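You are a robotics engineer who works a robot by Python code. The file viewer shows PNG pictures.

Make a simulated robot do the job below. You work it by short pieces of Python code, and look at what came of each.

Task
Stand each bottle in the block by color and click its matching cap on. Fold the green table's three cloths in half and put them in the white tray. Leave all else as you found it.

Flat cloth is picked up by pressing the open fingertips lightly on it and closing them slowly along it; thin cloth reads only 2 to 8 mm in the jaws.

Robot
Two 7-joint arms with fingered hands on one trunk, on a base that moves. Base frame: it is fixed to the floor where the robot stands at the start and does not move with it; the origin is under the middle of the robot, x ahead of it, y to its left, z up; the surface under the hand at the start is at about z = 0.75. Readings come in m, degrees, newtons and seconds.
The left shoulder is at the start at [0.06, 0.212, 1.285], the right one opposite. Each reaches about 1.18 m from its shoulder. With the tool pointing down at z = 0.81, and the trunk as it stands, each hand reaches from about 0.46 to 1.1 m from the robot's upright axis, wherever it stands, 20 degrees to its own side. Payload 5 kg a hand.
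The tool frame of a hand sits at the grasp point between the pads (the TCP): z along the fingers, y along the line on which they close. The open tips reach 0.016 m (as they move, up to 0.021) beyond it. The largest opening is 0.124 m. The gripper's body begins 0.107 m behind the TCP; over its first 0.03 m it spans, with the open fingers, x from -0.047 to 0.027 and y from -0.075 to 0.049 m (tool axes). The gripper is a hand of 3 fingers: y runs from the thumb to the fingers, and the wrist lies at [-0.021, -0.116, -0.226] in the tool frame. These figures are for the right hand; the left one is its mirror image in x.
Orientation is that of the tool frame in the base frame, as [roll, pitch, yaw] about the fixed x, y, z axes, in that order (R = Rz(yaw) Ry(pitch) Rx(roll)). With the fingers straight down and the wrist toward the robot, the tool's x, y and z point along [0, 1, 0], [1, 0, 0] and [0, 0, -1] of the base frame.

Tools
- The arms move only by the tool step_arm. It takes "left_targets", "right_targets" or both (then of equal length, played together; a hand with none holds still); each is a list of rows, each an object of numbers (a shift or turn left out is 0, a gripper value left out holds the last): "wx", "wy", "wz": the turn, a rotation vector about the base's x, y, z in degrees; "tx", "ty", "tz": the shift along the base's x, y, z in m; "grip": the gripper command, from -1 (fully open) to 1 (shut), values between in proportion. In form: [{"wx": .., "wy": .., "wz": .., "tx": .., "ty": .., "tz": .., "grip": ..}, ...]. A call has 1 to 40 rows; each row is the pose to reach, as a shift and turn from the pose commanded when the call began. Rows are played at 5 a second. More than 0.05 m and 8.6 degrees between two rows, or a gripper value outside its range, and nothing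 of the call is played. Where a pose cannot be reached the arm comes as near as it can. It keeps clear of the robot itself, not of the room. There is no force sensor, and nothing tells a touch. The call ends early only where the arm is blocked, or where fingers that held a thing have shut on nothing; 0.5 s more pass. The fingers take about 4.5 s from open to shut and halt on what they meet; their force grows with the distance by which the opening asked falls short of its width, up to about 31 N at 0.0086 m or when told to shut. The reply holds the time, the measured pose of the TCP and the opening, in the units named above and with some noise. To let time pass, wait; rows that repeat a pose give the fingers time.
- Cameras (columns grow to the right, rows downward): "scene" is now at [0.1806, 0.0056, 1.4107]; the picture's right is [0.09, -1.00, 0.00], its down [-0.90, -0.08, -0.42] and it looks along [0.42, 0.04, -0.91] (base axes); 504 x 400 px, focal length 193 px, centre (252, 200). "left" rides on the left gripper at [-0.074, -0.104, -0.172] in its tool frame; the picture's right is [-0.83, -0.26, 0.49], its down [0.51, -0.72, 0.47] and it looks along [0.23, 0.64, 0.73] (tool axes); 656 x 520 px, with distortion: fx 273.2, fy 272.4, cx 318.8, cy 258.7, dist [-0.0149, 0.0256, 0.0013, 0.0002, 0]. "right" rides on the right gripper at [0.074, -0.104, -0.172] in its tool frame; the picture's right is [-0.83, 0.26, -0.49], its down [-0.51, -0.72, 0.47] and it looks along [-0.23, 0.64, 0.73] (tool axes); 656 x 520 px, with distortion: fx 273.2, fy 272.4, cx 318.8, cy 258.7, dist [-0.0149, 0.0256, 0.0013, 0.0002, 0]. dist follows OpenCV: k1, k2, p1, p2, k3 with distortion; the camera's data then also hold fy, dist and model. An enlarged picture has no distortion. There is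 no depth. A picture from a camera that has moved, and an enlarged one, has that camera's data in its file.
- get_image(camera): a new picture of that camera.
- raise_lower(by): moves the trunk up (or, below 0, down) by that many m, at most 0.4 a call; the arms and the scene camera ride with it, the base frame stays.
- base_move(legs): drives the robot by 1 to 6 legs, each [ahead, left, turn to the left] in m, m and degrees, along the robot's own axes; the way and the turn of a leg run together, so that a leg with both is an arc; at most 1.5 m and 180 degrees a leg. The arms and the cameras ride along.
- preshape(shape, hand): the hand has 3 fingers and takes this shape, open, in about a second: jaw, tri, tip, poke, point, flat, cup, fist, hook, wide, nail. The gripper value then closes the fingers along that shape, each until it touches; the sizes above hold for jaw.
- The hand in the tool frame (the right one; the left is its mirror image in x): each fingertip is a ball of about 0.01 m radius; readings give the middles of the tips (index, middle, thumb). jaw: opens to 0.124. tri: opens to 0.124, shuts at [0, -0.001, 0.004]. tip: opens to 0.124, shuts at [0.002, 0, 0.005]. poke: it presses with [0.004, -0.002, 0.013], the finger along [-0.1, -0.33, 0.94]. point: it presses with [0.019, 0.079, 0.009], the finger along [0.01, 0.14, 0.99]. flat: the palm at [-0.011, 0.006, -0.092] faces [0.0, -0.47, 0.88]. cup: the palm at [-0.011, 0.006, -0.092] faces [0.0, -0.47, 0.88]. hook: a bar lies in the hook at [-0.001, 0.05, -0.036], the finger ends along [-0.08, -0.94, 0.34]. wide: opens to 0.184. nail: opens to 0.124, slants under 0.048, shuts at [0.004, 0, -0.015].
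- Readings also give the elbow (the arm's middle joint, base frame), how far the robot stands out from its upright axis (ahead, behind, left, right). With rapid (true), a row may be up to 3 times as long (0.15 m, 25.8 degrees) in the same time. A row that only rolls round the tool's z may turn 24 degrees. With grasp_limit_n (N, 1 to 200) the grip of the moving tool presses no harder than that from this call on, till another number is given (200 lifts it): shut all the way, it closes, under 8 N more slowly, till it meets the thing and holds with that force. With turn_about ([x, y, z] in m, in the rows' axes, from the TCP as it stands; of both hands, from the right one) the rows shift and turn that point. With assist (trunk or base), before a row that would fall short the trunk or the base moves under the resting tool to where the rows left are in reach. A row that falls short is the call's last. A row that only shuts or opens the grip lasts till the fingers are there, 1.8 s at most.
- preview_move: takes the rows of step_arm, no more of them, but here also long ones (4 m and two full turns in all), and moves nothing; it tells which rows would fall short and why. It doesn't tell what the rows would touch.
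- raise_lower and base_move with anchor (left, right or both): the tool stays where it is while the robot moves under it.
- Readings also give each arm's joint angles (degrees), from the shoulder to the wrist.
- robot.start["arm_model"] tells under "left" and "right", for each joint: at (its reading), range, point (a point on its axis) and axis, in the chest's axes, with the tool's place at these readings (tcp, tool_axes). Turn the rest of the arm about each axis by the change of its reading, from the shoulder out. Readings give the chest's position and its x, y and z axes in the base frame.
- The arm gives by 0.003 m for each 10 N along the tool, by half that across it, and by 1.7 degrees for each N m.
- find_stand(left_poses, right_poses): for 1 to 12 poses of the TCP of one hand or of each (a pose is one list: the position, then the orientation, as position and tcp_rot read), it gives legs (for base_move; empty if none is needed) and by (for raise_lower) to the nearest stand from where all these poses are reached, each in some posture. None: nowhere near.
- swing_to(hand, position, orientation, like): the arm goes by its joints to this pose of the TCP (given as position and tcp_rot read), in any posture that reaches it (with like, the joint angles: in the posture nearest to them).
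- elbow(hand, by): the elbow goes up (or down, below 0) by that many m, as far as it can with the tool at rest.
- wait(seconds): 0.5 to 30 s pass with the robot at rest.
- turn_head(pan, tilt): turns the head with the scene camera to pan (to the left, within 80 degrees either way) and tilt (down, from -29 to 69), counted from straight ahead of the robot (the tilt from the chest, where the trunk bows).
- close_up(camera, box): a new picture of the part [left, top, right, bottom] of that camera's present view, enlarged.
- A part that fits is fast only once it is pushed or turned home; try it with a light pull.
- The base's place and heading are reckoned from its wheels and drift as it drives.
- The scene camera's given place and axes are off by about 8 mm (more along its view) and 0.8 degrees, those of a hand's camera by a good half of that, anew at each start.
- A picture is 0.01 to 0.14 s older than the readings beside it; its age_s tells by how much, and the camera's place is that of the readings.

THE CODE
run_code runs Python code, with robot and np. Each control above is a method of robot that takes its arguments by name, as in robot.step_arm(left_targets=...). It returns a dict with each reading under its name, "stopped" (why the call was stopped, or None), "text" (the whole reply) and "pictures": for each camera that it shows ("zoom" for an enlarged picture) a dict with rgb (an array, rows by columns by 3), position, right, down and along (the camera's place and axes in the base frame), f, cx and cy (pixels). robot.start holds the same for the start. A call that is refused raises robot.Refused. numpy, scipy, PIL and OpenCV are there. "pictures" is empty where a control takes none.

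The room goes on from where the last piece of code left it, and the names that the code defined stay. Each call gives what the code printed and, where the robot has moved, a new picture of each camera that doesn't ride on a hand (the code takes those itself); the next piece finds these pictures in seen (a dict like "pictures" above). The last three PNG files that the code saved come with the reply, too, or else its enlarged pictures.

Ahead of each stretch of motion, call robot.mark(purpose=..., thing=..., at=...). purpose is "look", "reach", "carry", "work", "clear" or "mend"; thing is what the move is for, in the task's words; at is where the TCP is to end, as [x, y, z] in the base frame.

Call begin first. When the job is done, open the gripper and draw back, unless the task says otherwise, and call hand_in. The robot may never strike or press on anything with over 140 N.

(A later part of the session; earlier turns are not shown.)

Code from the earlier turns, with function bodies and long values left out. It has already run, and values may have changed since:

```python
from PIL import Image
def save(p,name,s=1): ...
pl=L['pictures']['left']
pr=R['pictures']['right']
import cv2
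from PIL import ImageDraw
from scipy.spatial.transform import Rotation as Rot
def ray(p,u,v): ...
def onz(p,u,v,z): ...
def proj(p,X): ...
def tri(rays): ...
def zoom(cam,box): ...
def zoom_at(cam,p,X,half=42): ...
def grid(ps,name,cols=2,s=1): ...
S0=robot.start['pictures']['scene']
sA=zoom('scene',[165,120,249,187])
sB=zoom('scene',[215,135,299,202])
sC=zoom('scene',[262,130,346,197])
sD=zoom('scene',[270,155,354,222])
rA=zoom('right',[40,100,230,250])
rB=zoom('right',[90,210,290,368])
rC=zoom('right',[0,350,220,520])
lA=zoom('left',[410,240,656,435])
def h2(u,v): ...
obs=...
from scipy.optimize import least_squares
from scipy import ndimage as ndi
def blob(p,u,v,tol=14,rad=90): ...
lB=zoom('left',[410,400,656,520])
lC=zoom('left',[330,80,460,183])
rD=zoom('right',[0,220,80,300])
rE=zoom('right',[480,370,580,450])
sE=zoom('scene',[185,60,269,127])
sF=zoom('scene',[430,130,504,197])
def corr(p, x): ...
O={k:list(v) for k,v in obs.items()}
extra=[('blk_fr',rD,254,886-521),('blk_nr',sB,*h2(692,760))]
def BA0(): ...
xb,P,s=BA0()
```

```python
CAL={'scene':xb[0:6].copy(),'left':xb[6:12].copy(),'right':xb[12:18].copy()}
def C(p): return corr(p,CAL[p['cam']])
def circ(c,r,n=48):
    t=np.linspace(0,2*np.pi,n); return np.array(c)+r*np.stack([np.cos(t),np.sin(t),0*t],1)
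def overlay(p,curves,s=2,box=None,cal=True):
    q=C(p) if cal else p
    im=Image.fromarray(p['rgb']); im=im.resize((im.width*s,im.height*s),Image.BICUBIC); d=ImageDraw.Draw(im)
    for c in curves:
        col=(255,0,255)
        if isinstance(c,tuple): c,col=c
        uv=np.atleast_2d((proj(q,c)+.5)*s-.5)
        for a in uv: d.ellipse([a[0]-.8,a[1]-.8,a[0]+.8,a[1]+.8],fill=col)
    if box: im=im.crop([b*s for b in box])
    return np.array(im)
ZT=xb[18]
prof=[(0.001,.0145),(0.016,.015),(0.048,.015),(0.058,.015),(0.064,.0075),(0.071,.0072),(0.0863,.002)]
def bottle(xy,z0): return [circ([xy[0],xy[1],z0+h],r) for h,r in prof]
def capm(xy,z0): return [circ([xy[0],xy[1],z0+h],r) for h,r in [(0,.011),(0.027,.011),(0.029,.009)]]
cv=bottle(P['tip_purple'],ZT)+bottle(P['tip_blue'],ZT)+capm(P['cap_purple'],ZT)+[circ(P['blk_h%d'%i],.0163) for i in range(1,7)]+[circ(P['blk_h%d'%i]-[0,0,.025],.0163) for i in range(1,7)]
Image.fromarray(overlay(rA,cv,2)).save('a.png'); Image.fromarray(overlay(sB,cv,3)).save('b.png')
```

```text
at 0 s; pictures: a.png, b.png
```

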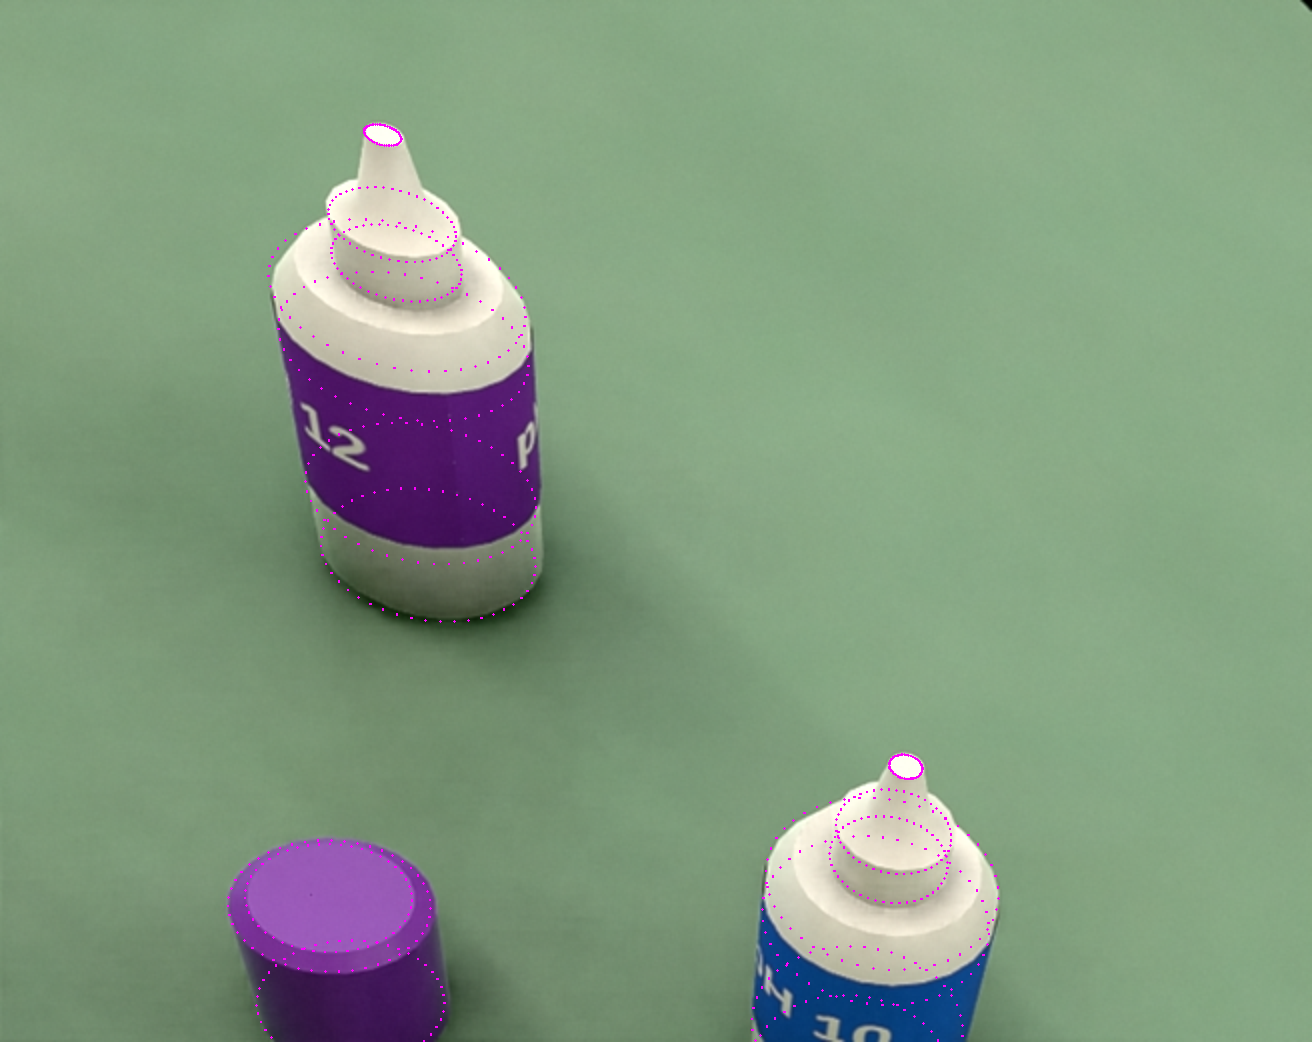

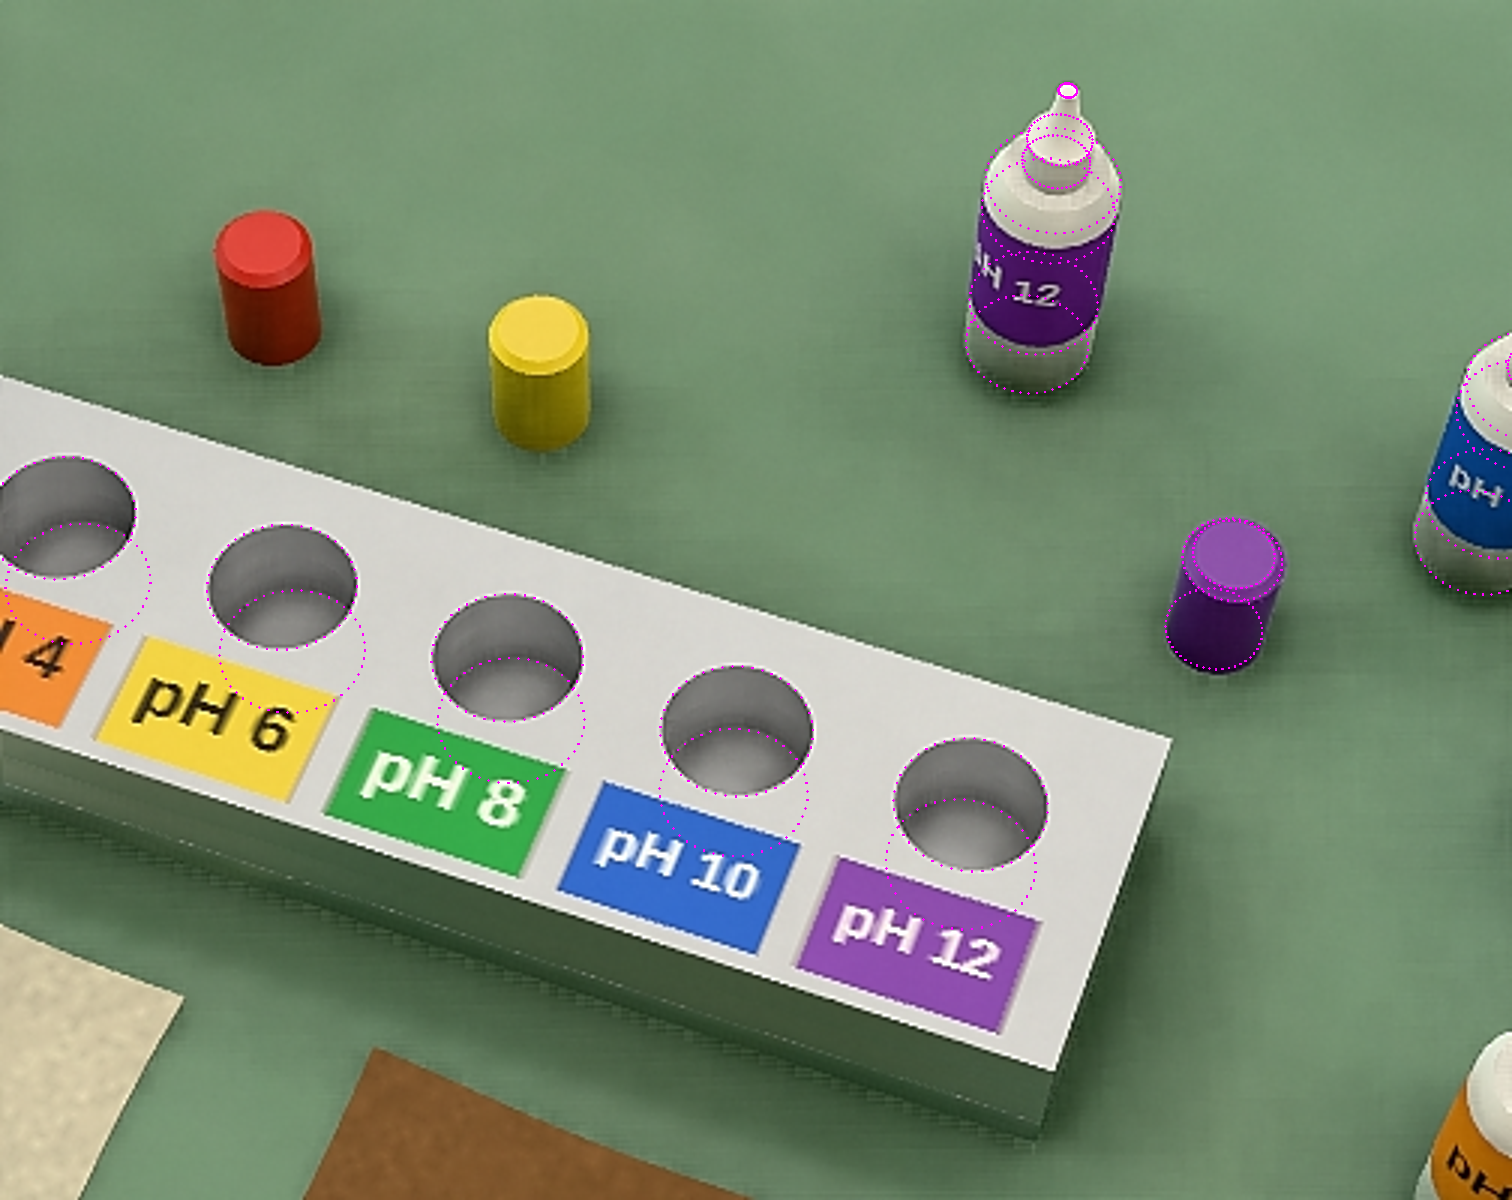

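```python
ST=dict(robot.start)
def Rm(rpy): return Rot.from_euler('xyz',rpy,degrees=True).as_matrix()
def pose(h,st=None):
    st=st or ST; return np.array(st[h+'_position']),Rm(st[h+'_tcp_rot'])
def tips(h,st=None):
    st=st or ST; p,R=pose(h,st); return p+np.array(st[h+'_fingertips'])@R.T
def ball(p,c,r=.01,cal=True):
    q=C(p) if cal else p
    d=c-q['position']; d/=np.linalg.norm(d); a=np.cross(d,[0,0,1.]); a/=np.linalg.norm(a); b=np.cross(d,a)
    t=np.linspace(0,2*np.pi,40); return c+r*(np.outer(np.cos(t),a)+np.outer(np.sin(t),b))
def Z(cam,X,half=55):
    base=robot.get_image(camera=cam); p=base['pictures'][cam]; p['cam']=cam
    q=zoom_at(cam,C(p),X,half); q['cam']=cam; return q
out=[]
for h in ('right','left'):
    T=tips(h)
    for X in (T[0]*.5+T[1]*.5,T[2]):
        q=Z(h,X)
        out.append(overlay(q,[(ball(q,t,cal=False),(255,0,255)) for t in T],1,cal=False))
grid(out,'a.png')
T=tips('right'); q=Z('scene',T.mean(0),42); T2=tips('left'); q2=Z('scene',T2.mean(0),42)
grid([overlay(q,[ball(q,t) for t in T],2),overlay(q2,[ball(q2,t) for t in T2],2)],'b.png')
```

```text
at 0 s; pictures: a.png
```

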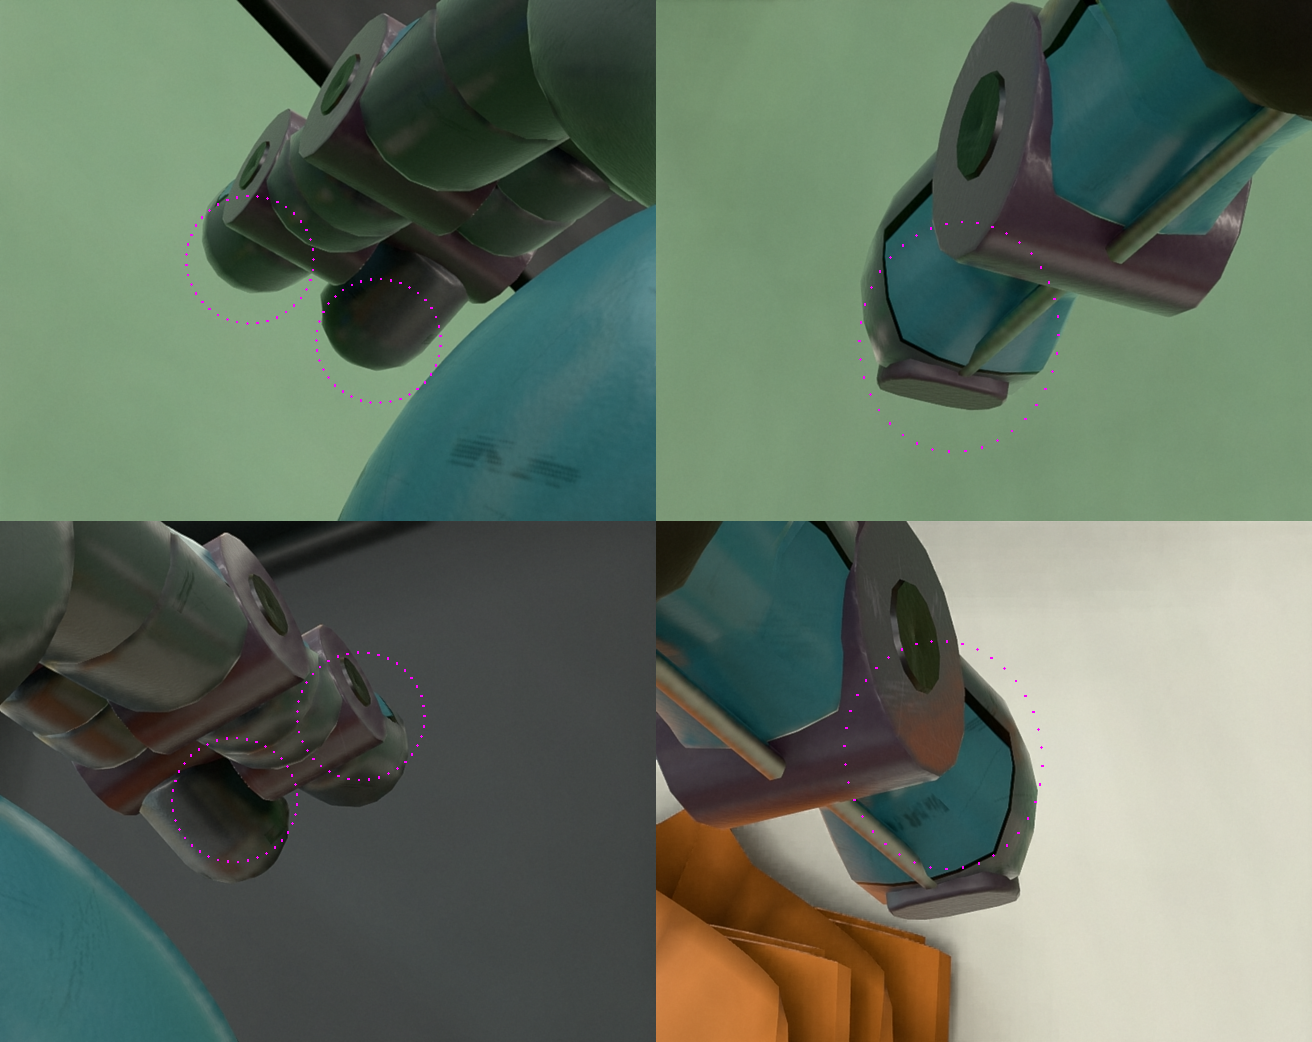

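```python
out=[];FT={}
for h in ('right','left'):
    T=tips(h)
    for k,X in enumerate((T[0]*.5+T[1]*.5,T[2])):
        q=Z(h,X); FT[h,k]=q
        out.append(overlay(q,[(ball(q,t),(255,0,255)) for t in T],1))
grid(out,'a2.png')
T=tips('right'); q=Z('scene',T.mean(0),42); T2=tips('left'); q2=Z('scene',T2.mean(0),42)
FT['right','s']=q;FT['left','s']=q2
grid([overlay(q,[ball(q,t) for t in T],2),overlay(q2,[ball(q2,t) for t in T2],2)],'b2.png')
```

```text
at 0 s; pictures: a2.png
```

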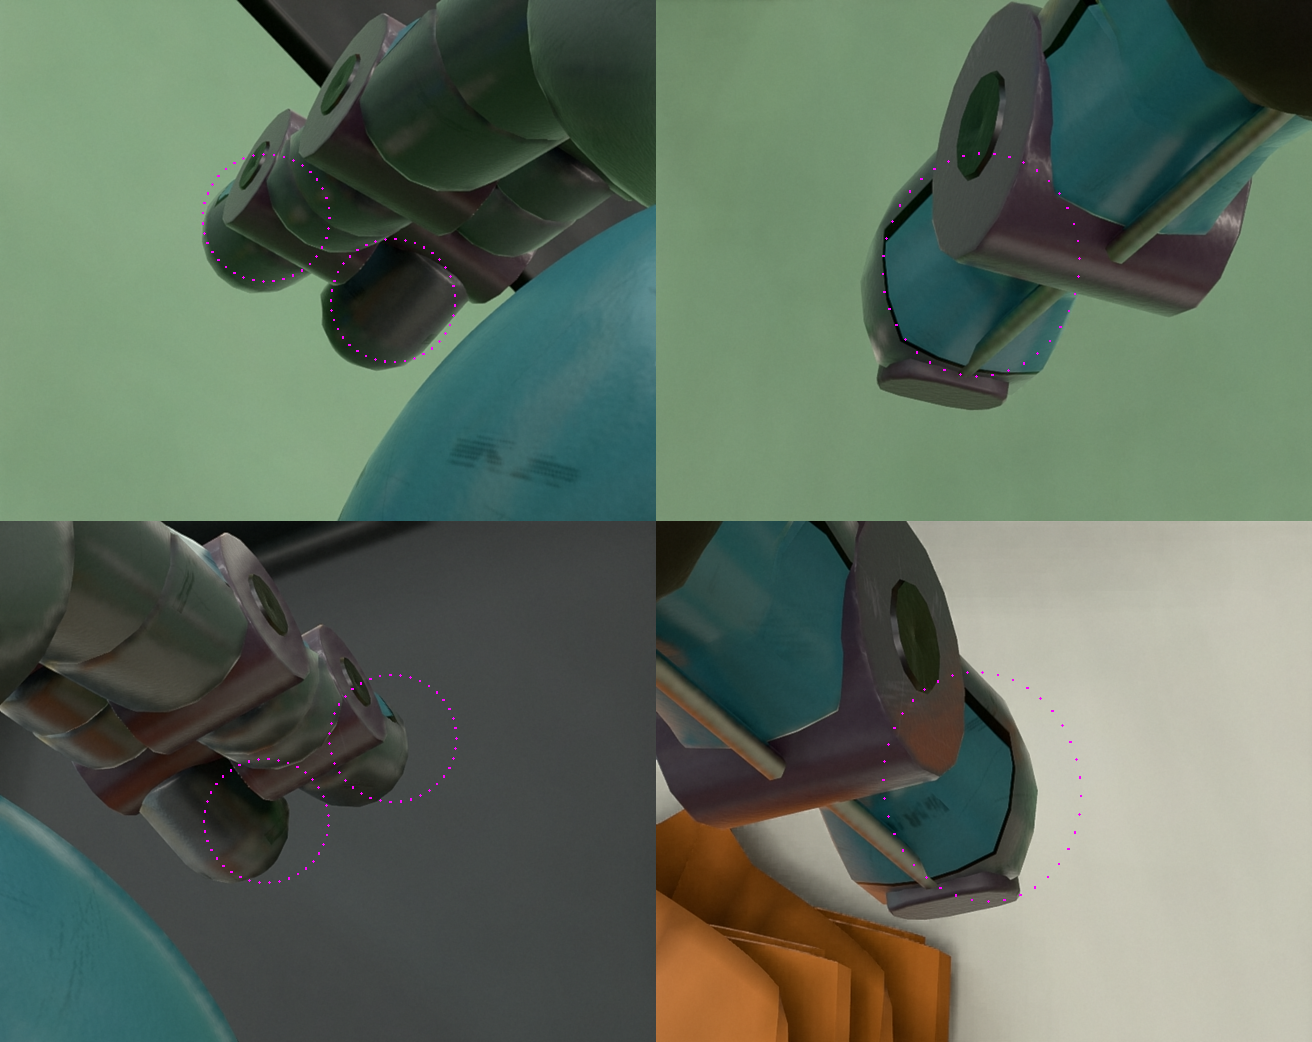

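View /workdir/runs/start0/b2.png

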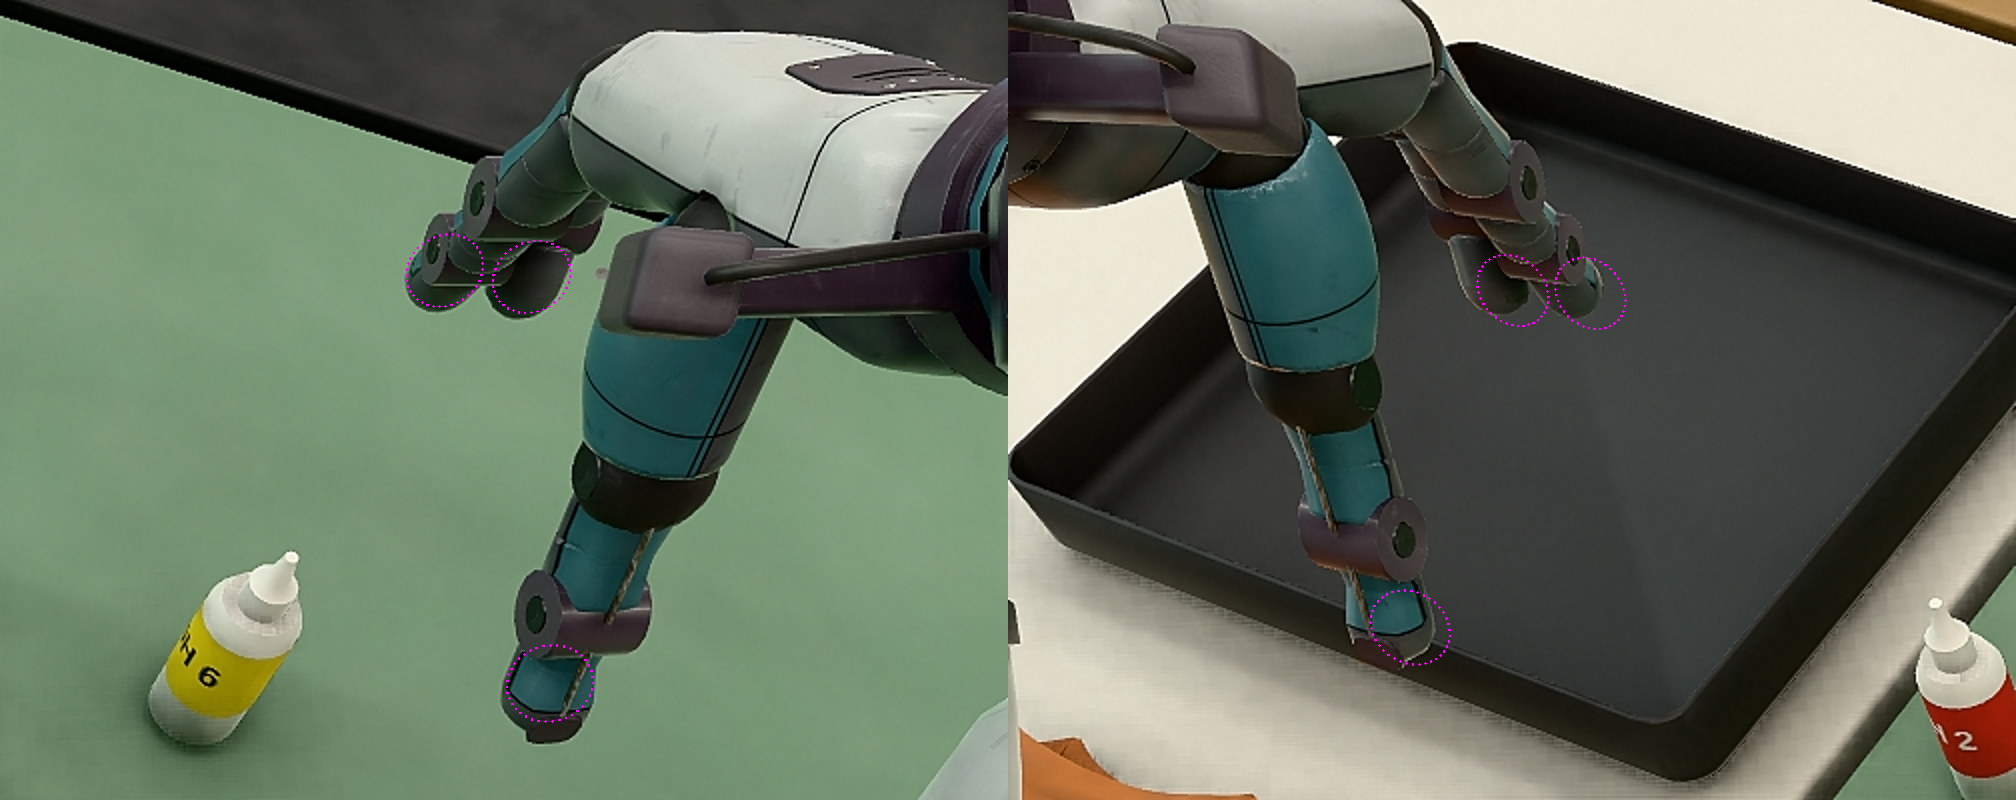

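```python
CAMT={'right':(np.array([0.074,-0.104,-0.172])),'left':np.array([-0.074,-0.104,-0.172])}
for h,p in (('right',pr),('left',pl)):
    t,R=pose(h); print(h,R.T@(p['position']-t),R.T@p['right'],R.T@p['down'],R.T@p['along'])
for k,q in FT.items(): print(k,q['position'],q['along'],q['f'])
HF={'right':dict(th=[(FT['right',1],324,126),(FT['right','s'],*h2(535,614))],
                 i1=[(FT['right',0],255,163),(FT['right','s'],*h2(438,252))],
                 i2=[(FT['right',0],340,84),(FT['right','s'],*h2(477,195))]),
    'left':dict(th=[(FT['left',1],917-656,634-521),(FT['left','s'],*h2(1404-1008,540))],
                 i1=[(FT['left',0],357,681-521),(FT['left','s'],*h2(1571-1008,250))],
                 i2=[(FT['left',0],268,603-521),(FT['left','s'],*h2(1528-1008,183))])}
HB={'right':[(0,FT['right',0],262,233),(1,FT['right',0],379,312)],'left':[(0,FT['left',0],349,227),(1,FT['left',0],231,303)]}
def armshift(p,e,t):
    # arm error e: shift (base) and rotation (base) about the told TCP t
    Re=Rot.from_rotvec(e[3:6]).as_matrix(); q=dict(p)
    q['position']=t+Re@(np.array(p['position'])-t)+e[:3]
    for k in('right','down','along'): q[k]=Re@np.array(p[k])
    return q
def BA1():
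    names=list(O); Zs=['tbl','blk','cap','tip']
    n0=22+2*len(names)
    x0=np.concatenate([xb,np.zeros(12),[0.01,-0.075,-0.015, 0.02,0.075,-0.01, 0.02,0.07,-0.03]])
    ci={'scene':0,'left':6,'right':12}; ai={'left':n0,'right':n0+6}
    TP={h:pose(h) for h in ai}
    def cam(p,x):
        i=ci[p['cam']]; q=corr(p,x[i:i+6])
        if p['cam']!='scene': q=armshift(q,x[ai[p['cam']]:][:6],TP[p['cam']][0])
        return q
    def res(x):
        r=[x[0:3]/[.005,.005,.009],x[3:6]/np.radians(.55)]
        for i in (6,12): r+=[x[i:i+3]/.003,x[i+3:i+6]/np.radians(.35)]
        for i in ai.values(): r+=[x[i:i+3]/.0025,x[i+3:i+6]/np.radians(.25)]
        r.append([(x[18]-.75)/.01])
        for j,n in enumerate(names):
            X=np.r_[x[22+2*j:24+2*j],x[18+Zs.index(n[:3])]]
            for p,u,v in O[n]:
                r.append((proj(cam(p,x),X)-[u,v])/(0.8 if p['cam']=='scene' else 1.5)/(2.5 if n.startswith('tbl_f') else 1))
        for n,p,u,v in extra:
            j=names.index(n); X=np.r_[x[22+2*j:24+2*j],x[18]]
            r.append((proj(cam(p,x),X)-[u,v])/3)
        for h in ai:
            e=x[ai[h]:][:6]; t,R=TP[h]; R=Rot.from_rotvec(e[3:]).as_matrix()@R; t=t+e[:3]
            for k,n in enumerate(('th','i1','i2')):
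                Xt=x[n0+12+3*k:][:3]*([1,1,1] if h=='right' else [-1,1,1])
                for p,u,v in HF[h][n]: r.append((proj(cam(p,x),t+R@Xt)-[u,v])/(1.2 if p['cam']=='scene' else 3))
            for k,p,u,v in HB[h]: r.append((proj(cam(p,x),t+R@np.array(ST[h+'_fingertips'][k]))-[u,v])/6)
        return np.concatenate(r)
    s=least_squares(res,x0,x_scale=0.01); x=s.x
    Cv=np.sqrt(np.diag(np.linalg.inv(s.jac.T@s.jac)))
    print('cost',s.cost,'max',np.abs(s.fun).max())
    for c,i in ci.items(): print(c,x[i:i+3]*1000,np.degrees(x[i+3:i+6]),Cv[i:i+3]*1000)
    for c,i in ai.items(): print('arm',c,x[i:i+3]*1000,np.degrees(x[i+3:i+6]),Cv[i:i+3]*1000)
    print('z',x[18:22],Cv[18:22], x[n0+12:])
    P={n:np.r_[x[22+2*j:24+2*j],x[18+Zs.index(n[:3])]] for j,n in enumerate(names)}
    return x,P,s,ai
x1,P1,s1,ai=BA1()
for n in P1: print(n,P1[n])
print(np.round(s1.fun[-32:],1))
```

```text
right [ 0.0736 -0.1037 -0.1714] [-0.8293  0.2609 -0.494 ] [-0.5076 -0.7215  0.4711] [-0.2335  0.6415  0.7308]
left [-0.074  -0.1043 -0.1711] [-0.8305 -0.2612  0.492 ] [ 0.5065 -0.7216  0.472 ] [0.2317 0.6412 0.7316]
('right', 0) [ 0.5143 -0.2247  1.0686] [ 0.6457 -0.2298 -0.7282] 1627.1
('right', 1) [ 0.5143 -0.2247  1.0686] [ 0.6457 -0.2298 -0.7282] 1627.1
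('left', 0) [0.6178 0.3285 1.0794] [ 0.6403  0.2306 -0.7327] 1625.9
('left', 1) [0.6178 0.3285 1.0794] [ 0.6403  0.2306 -0.7327] 1623.2
('right', 's') [0.1806 0.0056 1.4107] [ 0.4204  0.0363 -0.9066] 1151.1
('left', 's') [0.1806 0.0056 1.4107] [ 0.4204  0.0363 -0.9066] 1151.1
cost 14.988969591634364 max 1.3193358454481086
scene [ 3.5442 -3.5028  9.5603] [ 0.2139  0.5099 -0.1202] [3.1035 2.7873 3.5186]
left [ 1.6798 -3.6853 -0.531 ] [ 0.1393 -0.1037 -0.2658] [1.1236 1.0663 2.0706]
right [-1.0972  2.6628 -1.6157] [-0.4106  0.0093 -0.2802] [0.9867 1.0799 2.0592]
arm left [0.5165 0.9914 2.1753] [-0.055  -0.0767  0.1129] [2.036  2.3543 1.8702]
arm right [-1.6938 -0.2037 -1.795 ] [-0.1873  0.1457 -0.0433] [1.9918 2.3119 1.8541]
z [0.7487 0.7815 0.7773 0.834 ] [0.0034 0.0032 0.0032 0.0029] [ 0.0132 -0.064  -0.0212  0.02    0.063  -0.015   0.0213  0.0568 -0.0412]
tip_red [0.744  0.2882 0.834 ]
cap_orange [0.6555 0.3236 0.7773]
blk_fl [0.6755 0.2422 0.7815]
tip_purple [ 0.7158 -0.0437  0.834 ]
tip_blue [ 0.6687 -0.149   0.834 ]
cap_purple [ 0.64   -0.0892  0.7773]
cap_blue [ 0.5927 -0.1685  0.7773]
tip_yellow [ 0.63   -0.2625  0.834 ]
cap_green [ 0.4882 -0.2091  0.7773]
tip_green [ 0.4947 -0.273   0.834 ]
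tbl_fl [1.0998 0.2165 0.7487]
tbl_fr [ 0.7313 -0.8365  0.7487]
tbl_c1 [0.6082 0.3647 0.7487]
blk_nl [0.5946 0.2644 0.7815]
blk_fr [ 0.5887 -0.0764  0.7815]
blk_lab [0.6218 0.2436 0.7815]
blk_nr [ 0.5077 -0.0544  0.7815]
tip_orange [ 0.4999 -0.1481  0.834 ]
cap_red [0.7056 0.1339 0.7773]
cap_yellow [0.6872 0.0691 0.7773]
blk_h1 [0.6374 0.2165 0.7815]
blk_h2 [0.6235 0.1663 0.7815]
blk_h3 [0.61   0.1162 0.7815]
blk_h4 [0.5964 0.0659 0.7815]
blk_h5 [0.5824 0.0157 0.7815]
blk_h6 [ 0.5688 -0.0346  0.7815]
[ 0.1  0.   0.1 -0.3 -0.3  0.2 -0.6 -0.1  0.   0.   0.7  0.3  0.8 -0.8
 -0.5  0.3  0.1 -0.1  0.2  0.4 -0.4  0.3 -0.7 -0.8  0.6 -0.7  0.5  1.
 -0.9 -0.2  0.8  0.3]
at 0 s; pictures: none, as the robot has not moved
```

```python
CAL={'scene':x1[0:6].copy(),'left':x1[6:12].copy(),'right':x1[12:18].copy()}
from scipy.spatial.transform import Slerp
RD=Rm([180,0,90])
def Rh(heading,tilt=0,roll=0):
    # heading: direction thumb->fingers from base x; tilt>0: fingers lean forward; roll about the heading
    return Rot.from_euler('z',heading,degrees=True).as_matrix()@Rot.from_euler('x',roll,degrees=True).as_matrix()@Rot.from_euler('y',-tilt,degrees=True).as_matrix()@RD
CMD={h:[*pose(h),-1.0] for h in('left','right')}
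def gw(w): return float(np.clip(1-w/0.062,-1,1))
def plan(h,wps,v=0.18,w=35,rnd=0.03,n=None,acc=0.35,vend=None):
    # wps: list of (p,R or None); a flowing path with rounded corners, eased at both ends
    Ps=[CMD[h][0]];Rs=[CMD[h][1]]
    for q in wps:
        if isinstance(q,tuple): p,R=q
        else: p,R=q,None
        Ps.append(np.array(p,float));Rs.append(Rs[-1] if R is None else R)
    Ps=np.array(Ps); rot=Rot.from_matrix(np.array(Rs))
    dl=np.linalg.norm(np.diff(Ps,axis=0),axis=1); da=np.degrees((rot[1:]*rot[:-1].inv()).magnitude())
    ds=np.maximum(np.maximum(dl,da/w*v),1e-6); S=np.r_[0,np.cumsum(ds)]
    def at(s):
        for i in range(1,len(Ps)-1):
            r=min(rnd,ds[i-1]*.5,ds[i]*.5)
            if abs(s-S[i])<r:
                a=Ps[i]-(Ps[i]-Ps[i-1])*r/ds[i-1]; b=Ps[i]+(Ps[i+1]-Ps[i])*r/ds[i]; t=(s-S[i]+r)/(2*r)
                return (1-t)**2*a+2*t*(1-t)*Ps[i]+t*t*b
        return np.array([np.interp(s,S,Ps[:,k]) for k in range(3)])
    sl=Slerp(S,rot); Ltot=S[-1]
    ss=np.linspace(0,Ltot,600); vv=np.minimum(v,np.minimum(np.sqrt(2*acc*ss)+.01,np.sqrt(2*acc*.6*(Ltot-ss))+.008))
    tt=np.r_[0,np.cumsum(np.diff(ss)/(.5*(vv[1:]+vv[:-1])))]
    N=n or max(1,int(np.ceil(tt[-1]/.2)))
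    sk=np.interp(np.linspace(0,tt[-1],N+1)[1:],tt,ss); sk=np.clip(sk,0,Ltot)
    return [[at(s),sl(s).as_matrix(),None] for s in sk]
def torows(h,pl_):
    p0,R0,_=CMD[h]; rows=[]
    for p,R,g in pl_:
        w=np.degrees(Rot.from_matrix(R@R0.T).as_rotvec()); t=p-p0
        r=dict(tx=float(t[0]),ty=float(t[1]),tz=float(t[2]),wx=float(w[0]),wy=float(w[1]),wz=float(w[2]))
        if g is not None: r['grip']=float(g)
        rows.append(r)
    return rows
def hold(h,n=1,g=None,after=None):
    p,R=(after[-1][:2] if after else CMD[h][:2]); return [[p.copy(),R.copy(),g] for _ in range(n)]
def setg(pl_,g,i0=0):
    for r in pl_[i0:]: r[2]=g
    return pl_
LOG=[]
def upd(r):
    global ST
    ST={k:v for k,v in r.items() if k!='pictures'}; LOG.append(ST)
def run(left=None,right=None,quiet=False,**kw):
    pls={h:q for h,q in(('left',left),('right',right)) if q}
    N=max(len(q) for q in pls.values())
    for h in pls: pls[h]=pls[h]+hold(h,N-len(pls[h]),after=pls[h])
    r=robot.step_arm(**{h+'_targets':torows(h,q) for h,q in pls.items()},**kw); upd(r)
    for h,q in pls.items():
        gs=[a[2] for a in q if a[2] is not None]
        CMD[h]=[q[-1][0].copy(),q[-1][1].copy(),gs[-1] if gs else CMD[h][2]]
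        p,R=pose(h)
        if not quiet: print(h,'t',r['t'],'rows',N,'at',p,'err mm',np.round((p-CMD[h][0])*1000,1),'deg',np.round(np.degrees(Rot.from_matrix(R@CMD[h][1].T).as_rotvec()),1),'w',r[h+'_grip_width'])
    if r['stopped']: print('STOPPED',r['stopped']); print(r['text'])
    return r
def prev(h,poses):
    r=robot.preview_move(**{h+'_targets':torows(h,[[np.array(p,float),R,None] for p,R in poses])}); return r
pts=[P1[k][:2] for k in('tip_yellow','blk_h3','tip_green','blk_h4','tip_orange','blk_h2','tip_blue','blk_h5','tip_purple','blk_h6','cap_green')]
r=prev('right',[([*p,0.80 if i<10 else 0.775],RD) for i,p in enumerate(pts)]); print(r['text'])
pts=[P1[k][:2] for k in('tip_red','blk_h1','cap_orange','blk_h2','cap_red','blk_h1','cap_yellow','blk_h3')]
r=prev('left',[([*p,0.78],RD) for p in pts]); print(r['text'])
```

```text
every row is in reach
right fingertips at the last pose, as now bent (base frame): [[0.559, -0.2, 0.771], [0.56, -0.225, 0.77], [0.416, -0.209, 0.773]]
every row is in reach
left fingertips at the last pose, as now bent (base frame): [[0.681, 0.107, 0.776], [0.681, 0.132, 0.775], [0.538, 0.116, 0.778]]
at 0 s; pictures: scene
```

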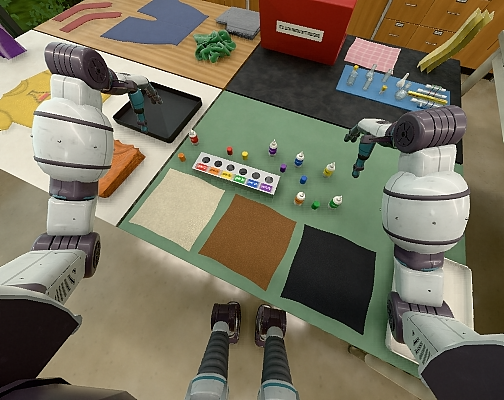

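```python
robot.mark(purpose='reach',thing='yellow bottle',at=[0.6307,-0.2583,0.803])
q=plan('right',[([0.6307,-0.2583,0.875],RD),[0.6307,-0.2583,0.828]],n=12)
run(right=setg(q,gw(0.056)))
print(ST['right_fingertips'],ST['chest position'],ST['robot x, y, heading'])
g=robot.get_image(camera='right'); upd(g); p=g['pictures']['right']; p['cam']='right'; save(p,'r.png',2)
a=Z('right',P1['tip_yellow']-[0,0,.035],70); b=Z('scene',P1['tip_yellow']-[0,0,.035],42)
grid([a,b],'z.png')
```

```text
right t 2.8 rows 12 at [ 0.6305 -0.2577  0.828 ] err mm [-0.2  0.6  0. ] deg [ 0.1 -0.1 -0. ] w 0.0554
[[0.0081, 0.0366, 0.005], [-0.0153, 0.038, 0.0055], [-0.0003, -0.039, 0.0033]] [0.0413, 0.0, 1.2923] [-0.0021, -0.0022, 0.0]
at 3 s; pictures: scene, r.png, z.png
```

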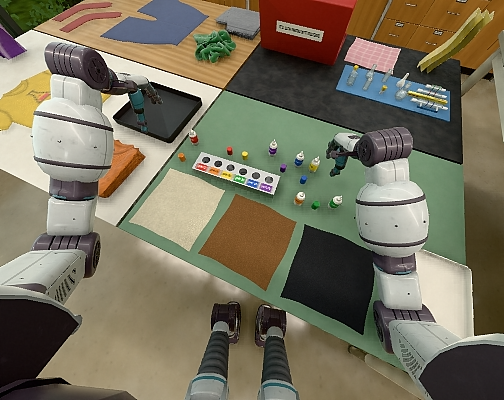

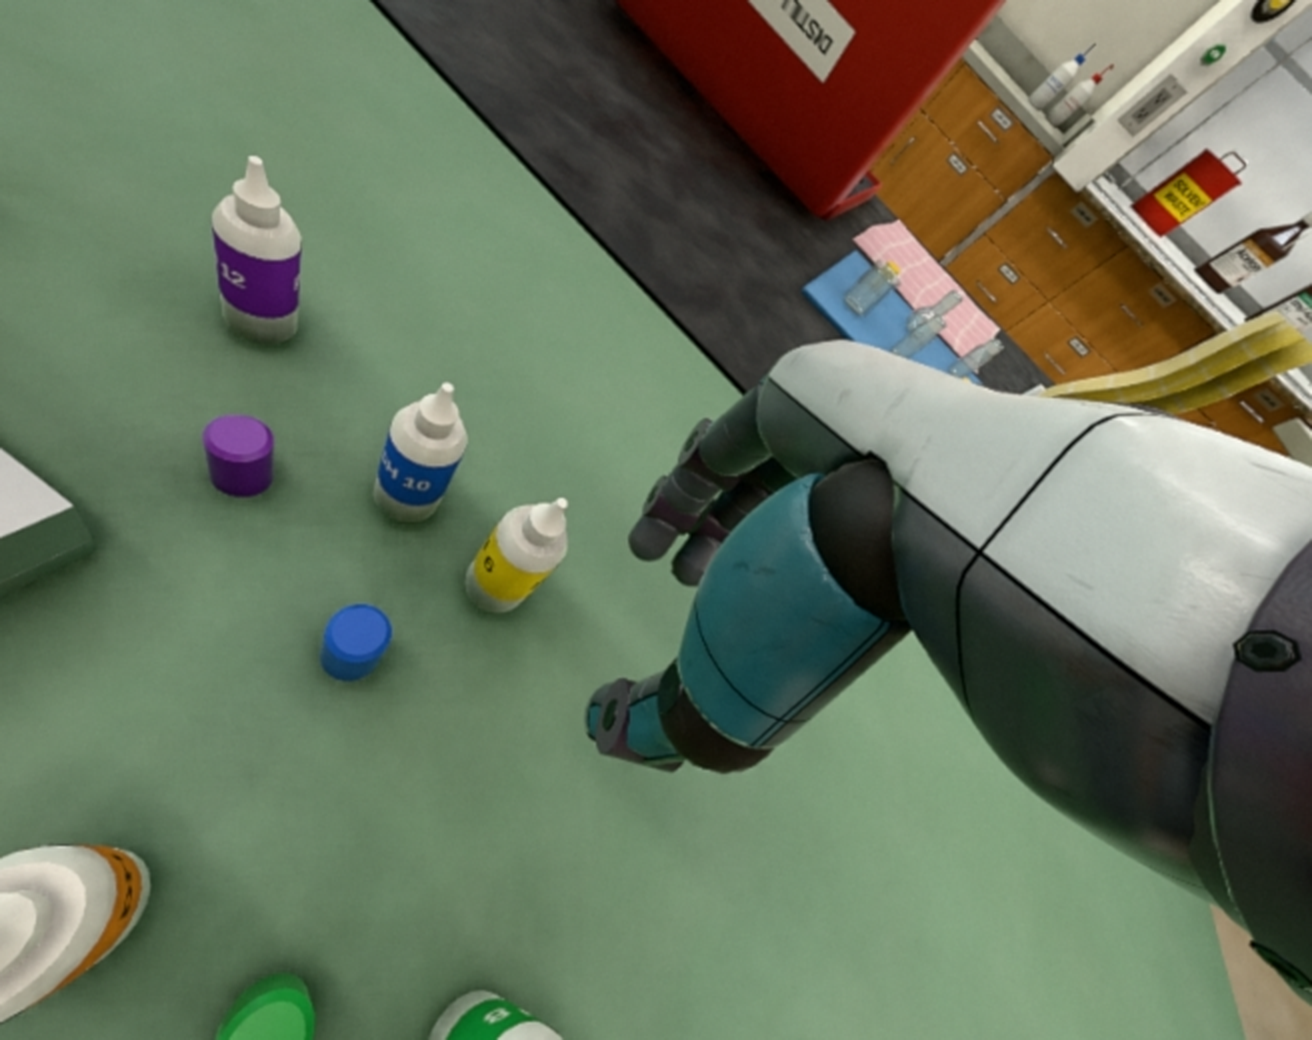

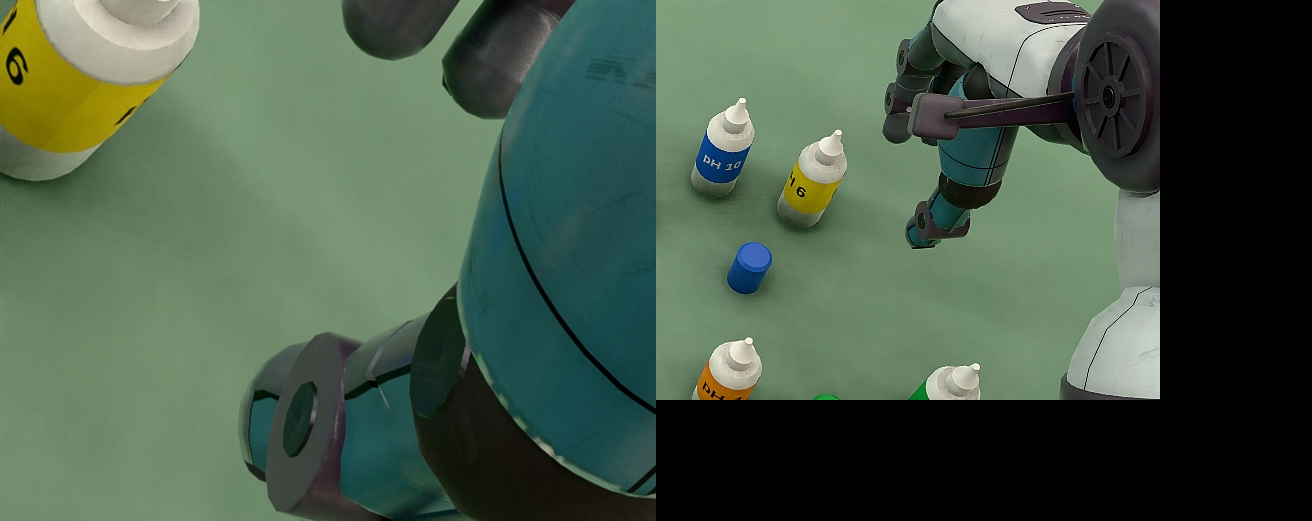

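```python
def zz(cam,box):
    q=zoom(cam,box); q['cam']=cam; return q
sA2=zz('scene',[165,120,249,187]); sB2=zz('scene',[215,135,299,202]); sC2=zz('scene',[262,130,346,197]); sD2=zz('scene',[270,155,354,222])
def dif(a,b): return np.clip(np.abs(a['rgb'].astype(int)-b['rgb'].astype(int))*3,0,255).astype(np.uint8)
grid([dif(sA,sA2),dif(sB,sB2),dif(sC,sC2),dif(sD,sD2)],'a.png')
rF=zz('right',[150,180,330,323]); rG=zz('right',[20,60,260,260])
grid([rF,rG],'b.png'); save(sC2,'c.png',2)
```

```text
at 3 s; pictures: a.png, b.png, c.png
```

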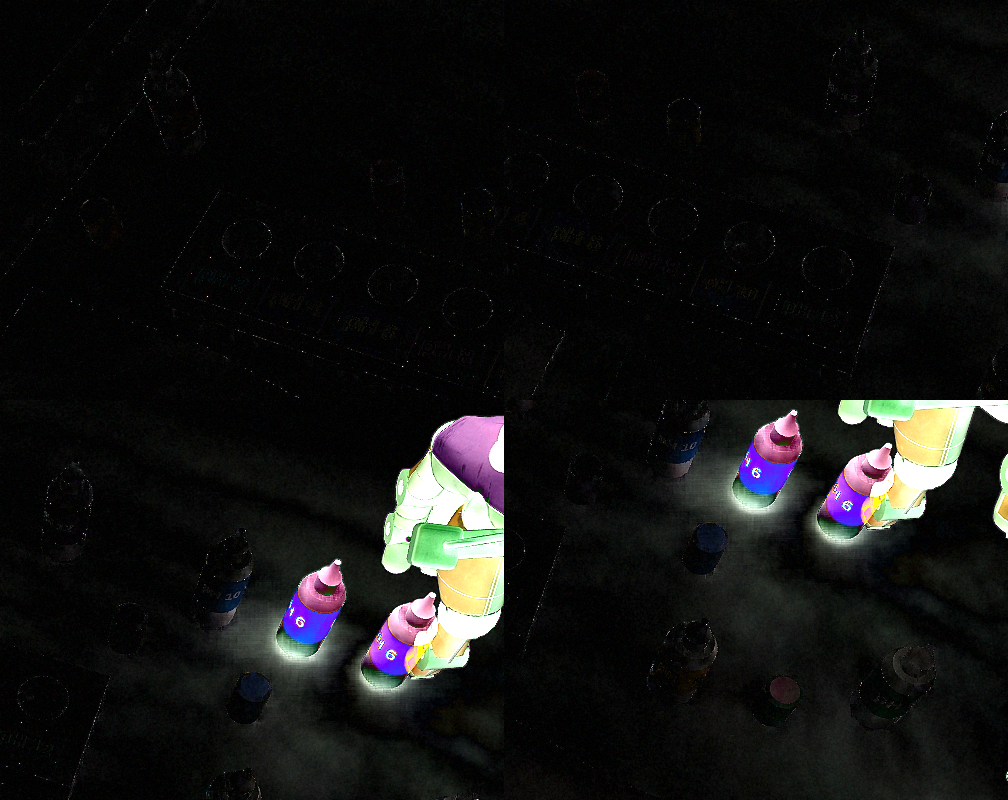

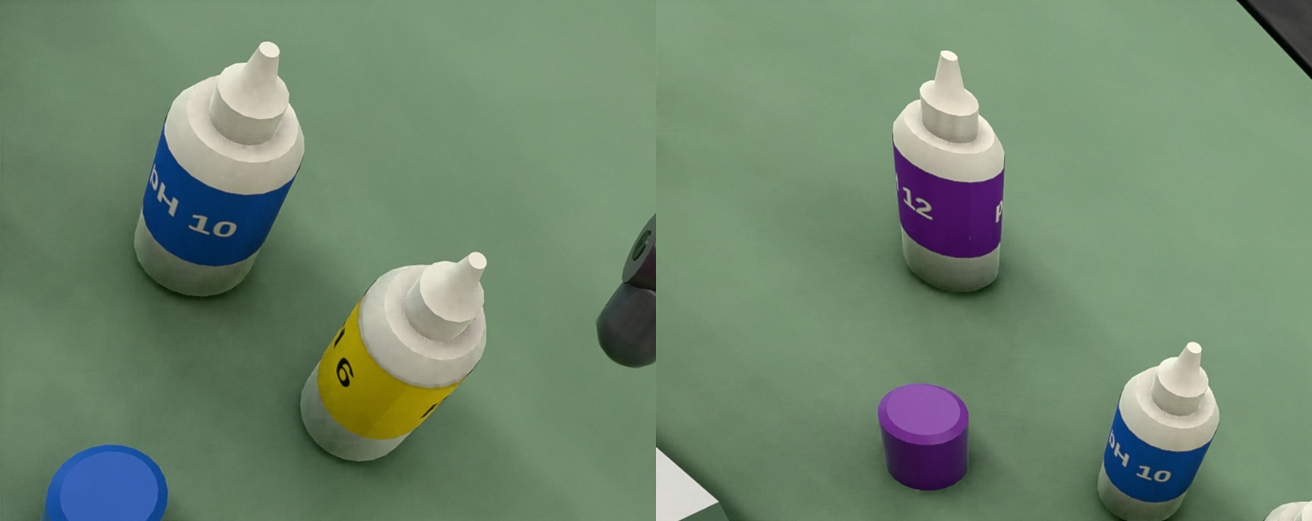

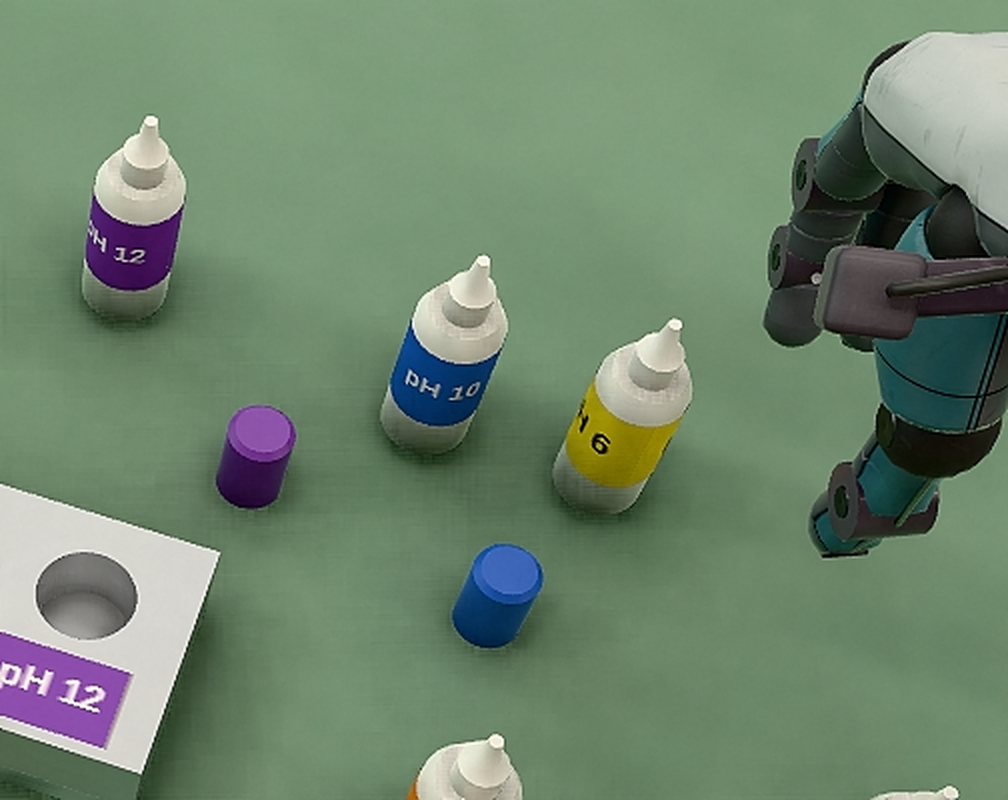

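```python
from scipy.sparse import lil_matrix
def sm(p):
    if 'im' not in p: p['im']=cv2.GaussianBlur(p['rgb'].astype(np.float32),(0,0),0.9)
    return p['im']
def samp(p,pts):
    sh=pts.shape[:-1]; a=pts.reshape(-1,2)
    im=sm(p); return np.stack([ndi.map_coordinates(im[...,c],[a[:,1],a[:,0]],order=1,mode='nearest') for c in range(3)],-1).reshape(*sh,3)
def fitcirc(p,q,c,r,R=12,sign=0):
    # p picture, q camera; returns measured centre pixel, scale, inlier share
    X=circ(c,r,73)[:-1]; uv=proj(q,X); c0=proj(q,c)
    t=np.roll(uv,-1,0)-np.roll(uv,1,0); n=np.stack([t[:,1],-t[:,0]],1); n/=np.linalg.norm(n,axis=1)[:,None]
    if np.mean(np.sum(n*(uv-c0),1))<0: n=-n
    H,W=p['rgb'].shape[:2]
    def G(pts,nn):
        a=samp(p,pts+nn); b=samp(p,pts-nn); d=a-b
        g=np.linalg.norm(d,axis=-1)
        if sign: g=g*(np.sign(d.sum(-1))==sign)
        return g*((pts[...,0]>1)&(pts[...,0]<W-2)&(pts[...,1]>1)&(pts[...,1]<H-2))
    sh=np.stack(np.meshgrid(np.arange(-R,R+1),np.arange(-R,R+1)),-1).reshape(-1,2).astype(float)
    sc=np.sqrt(G(uv[None,::2]+sh[:,None],n[None,::2])).sum(1); x=np.r_[sh[sc.argmax()],0]
    for it,Rr in enumerate((3,2,1.5)):
        cur=uv+x[:2]+x[2]*(uv-c0); s=np.arange(-Rr,Rr+.01,.1)
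        g=G(cur[:,None]+s[None,:,None]*n[:,None],n[:,None]); k=g.argmax(1); ok=(k>0)&(k<len(s)-1)&(g.max(1)>5)
        if ok.sum()<12: return None
        A=np.c_[n,np.sum(n*(uv-c0),1)][ok]; b=s[k][ok]
        d=least_squares(lambda y:np.r_[A@y-b,(x[2]+y[2])*10],np.zeros(3),loss='cauchy',f_scale=.4).x; x=x+d
        inl=(np.abs(A@d-b)<.7).sum()/len(uv)
    return c0+x[:2],x[2],inl
KIND={'tip':(.002,-1),'cap':(.0089,-1),'blk':(.0162,1)}
MEAS=[]; VIEW={}
def tag(p,cam,vid,st=None):
    p['cam']=cam;p['vid']=vid
    if vid not in VIEW: VIEW[vid]=dict(cam=cam,tcp=None if cam=='scene' else pose(cam,st)[0],e=np.zeros(6))
    return p
ARM={h:x1[i:i+6].copy() for h,i in ai.items()}; ARM['scene']=np.zeros(6)
def C(p):
    q=corr(p,CAL[p['cam']])
    if 'vid' in p:
        V=VIEW[p['vid']]; q=armshift(q,ARM[p['cam']]+V['e'],V['tcp'] if V['tcp'] is not None else np.array(p['position']))
    return q
for q in (sA,sB,sC,sD,sE,sF,S0,sA2,sB2,sC2,sD2,FT['left','s'],FT['right','s']): tag(q,'scene','s0')
for q in (lA,lB,lC,pl,FT['left',0],FT['left',1]): tag(q,'left','l0',robot.start)
for q in (rA,rB,rC,rD,rE,pr,FT['right',0],FT['right',1]): tag(q,'right','r0',robot.start)
for q in (rF,rG): tag(q,'right','r1')
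LM={k:v.copy() for k,v in P1.items()}
LM['tip_yellow2']=onz(C(sC2),*h2(674,325),0.834); print(LM['tip_yellow2'])
def measure(p,names,R=12,add=True,verbose=True):
    out=[]
    for n in names:
        q=C(p); u,v=proj(q,LM[n]); H,W=p['rgb'].shape[:2]
        if not(6<u<W-6 and 6<v<H-6): continue
        r,sg=KIND[n[:3]]; f=fitcirc(p,q,LM[n],r,R,sg)
        if f is None: print(n,'none'); continue
        if verbose: print(p['vid'],n,np.round(f[0],1),'d',np.round(f[0]-[u,v],1),'sc',round(f[1],3),'inl',round(f[2],2))
        if f[2]>.45:
            out.append((n,p,*f[0],0.5 if p['cam']=='scene' else 0.8))
    if add: MEAS.extend(out)
    return out
RND=[n for n in LM if n[:3] in('tip','cap') or n.startswith('blk_h')]
for q in (sA,sB,sC,sD,rA,rB,rC,lA): measure(q,[n for n in RND if n!='tip_yellow2'],R=5)
measure(sC2,['tip_yellow2'],R=4)
for q in (rF,rG): measure(q,[n for n in RND if n!='tip_yellow'],R=14)
```

```text
Traceback (most recent call last):
  File "code15", line 45, in <module>
    for q in (rF,rG): tag(q,'right','r1')
                      ~~~^^^^^^^^^^^^^^^^
  File "code15", line 34, in tag
    if vid not in VIEW: VIEW[vid]=dict(cam=cam,tcp=None if cam=='scene' else pose(cam,st)[0],e=np.zeros(6))
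                                                                             ~~~~^^^^^^^^
  File "code9", line 5, in pose
    st=st or ST; return np.array(st[h+'_position']),Rm(st[h+'_tcp_rot'])
                                 ~~^^^^^^^^^^^^^^^
KeyError: 'right_position'
at 3 s; pictures: none, as the robot has not moved
```

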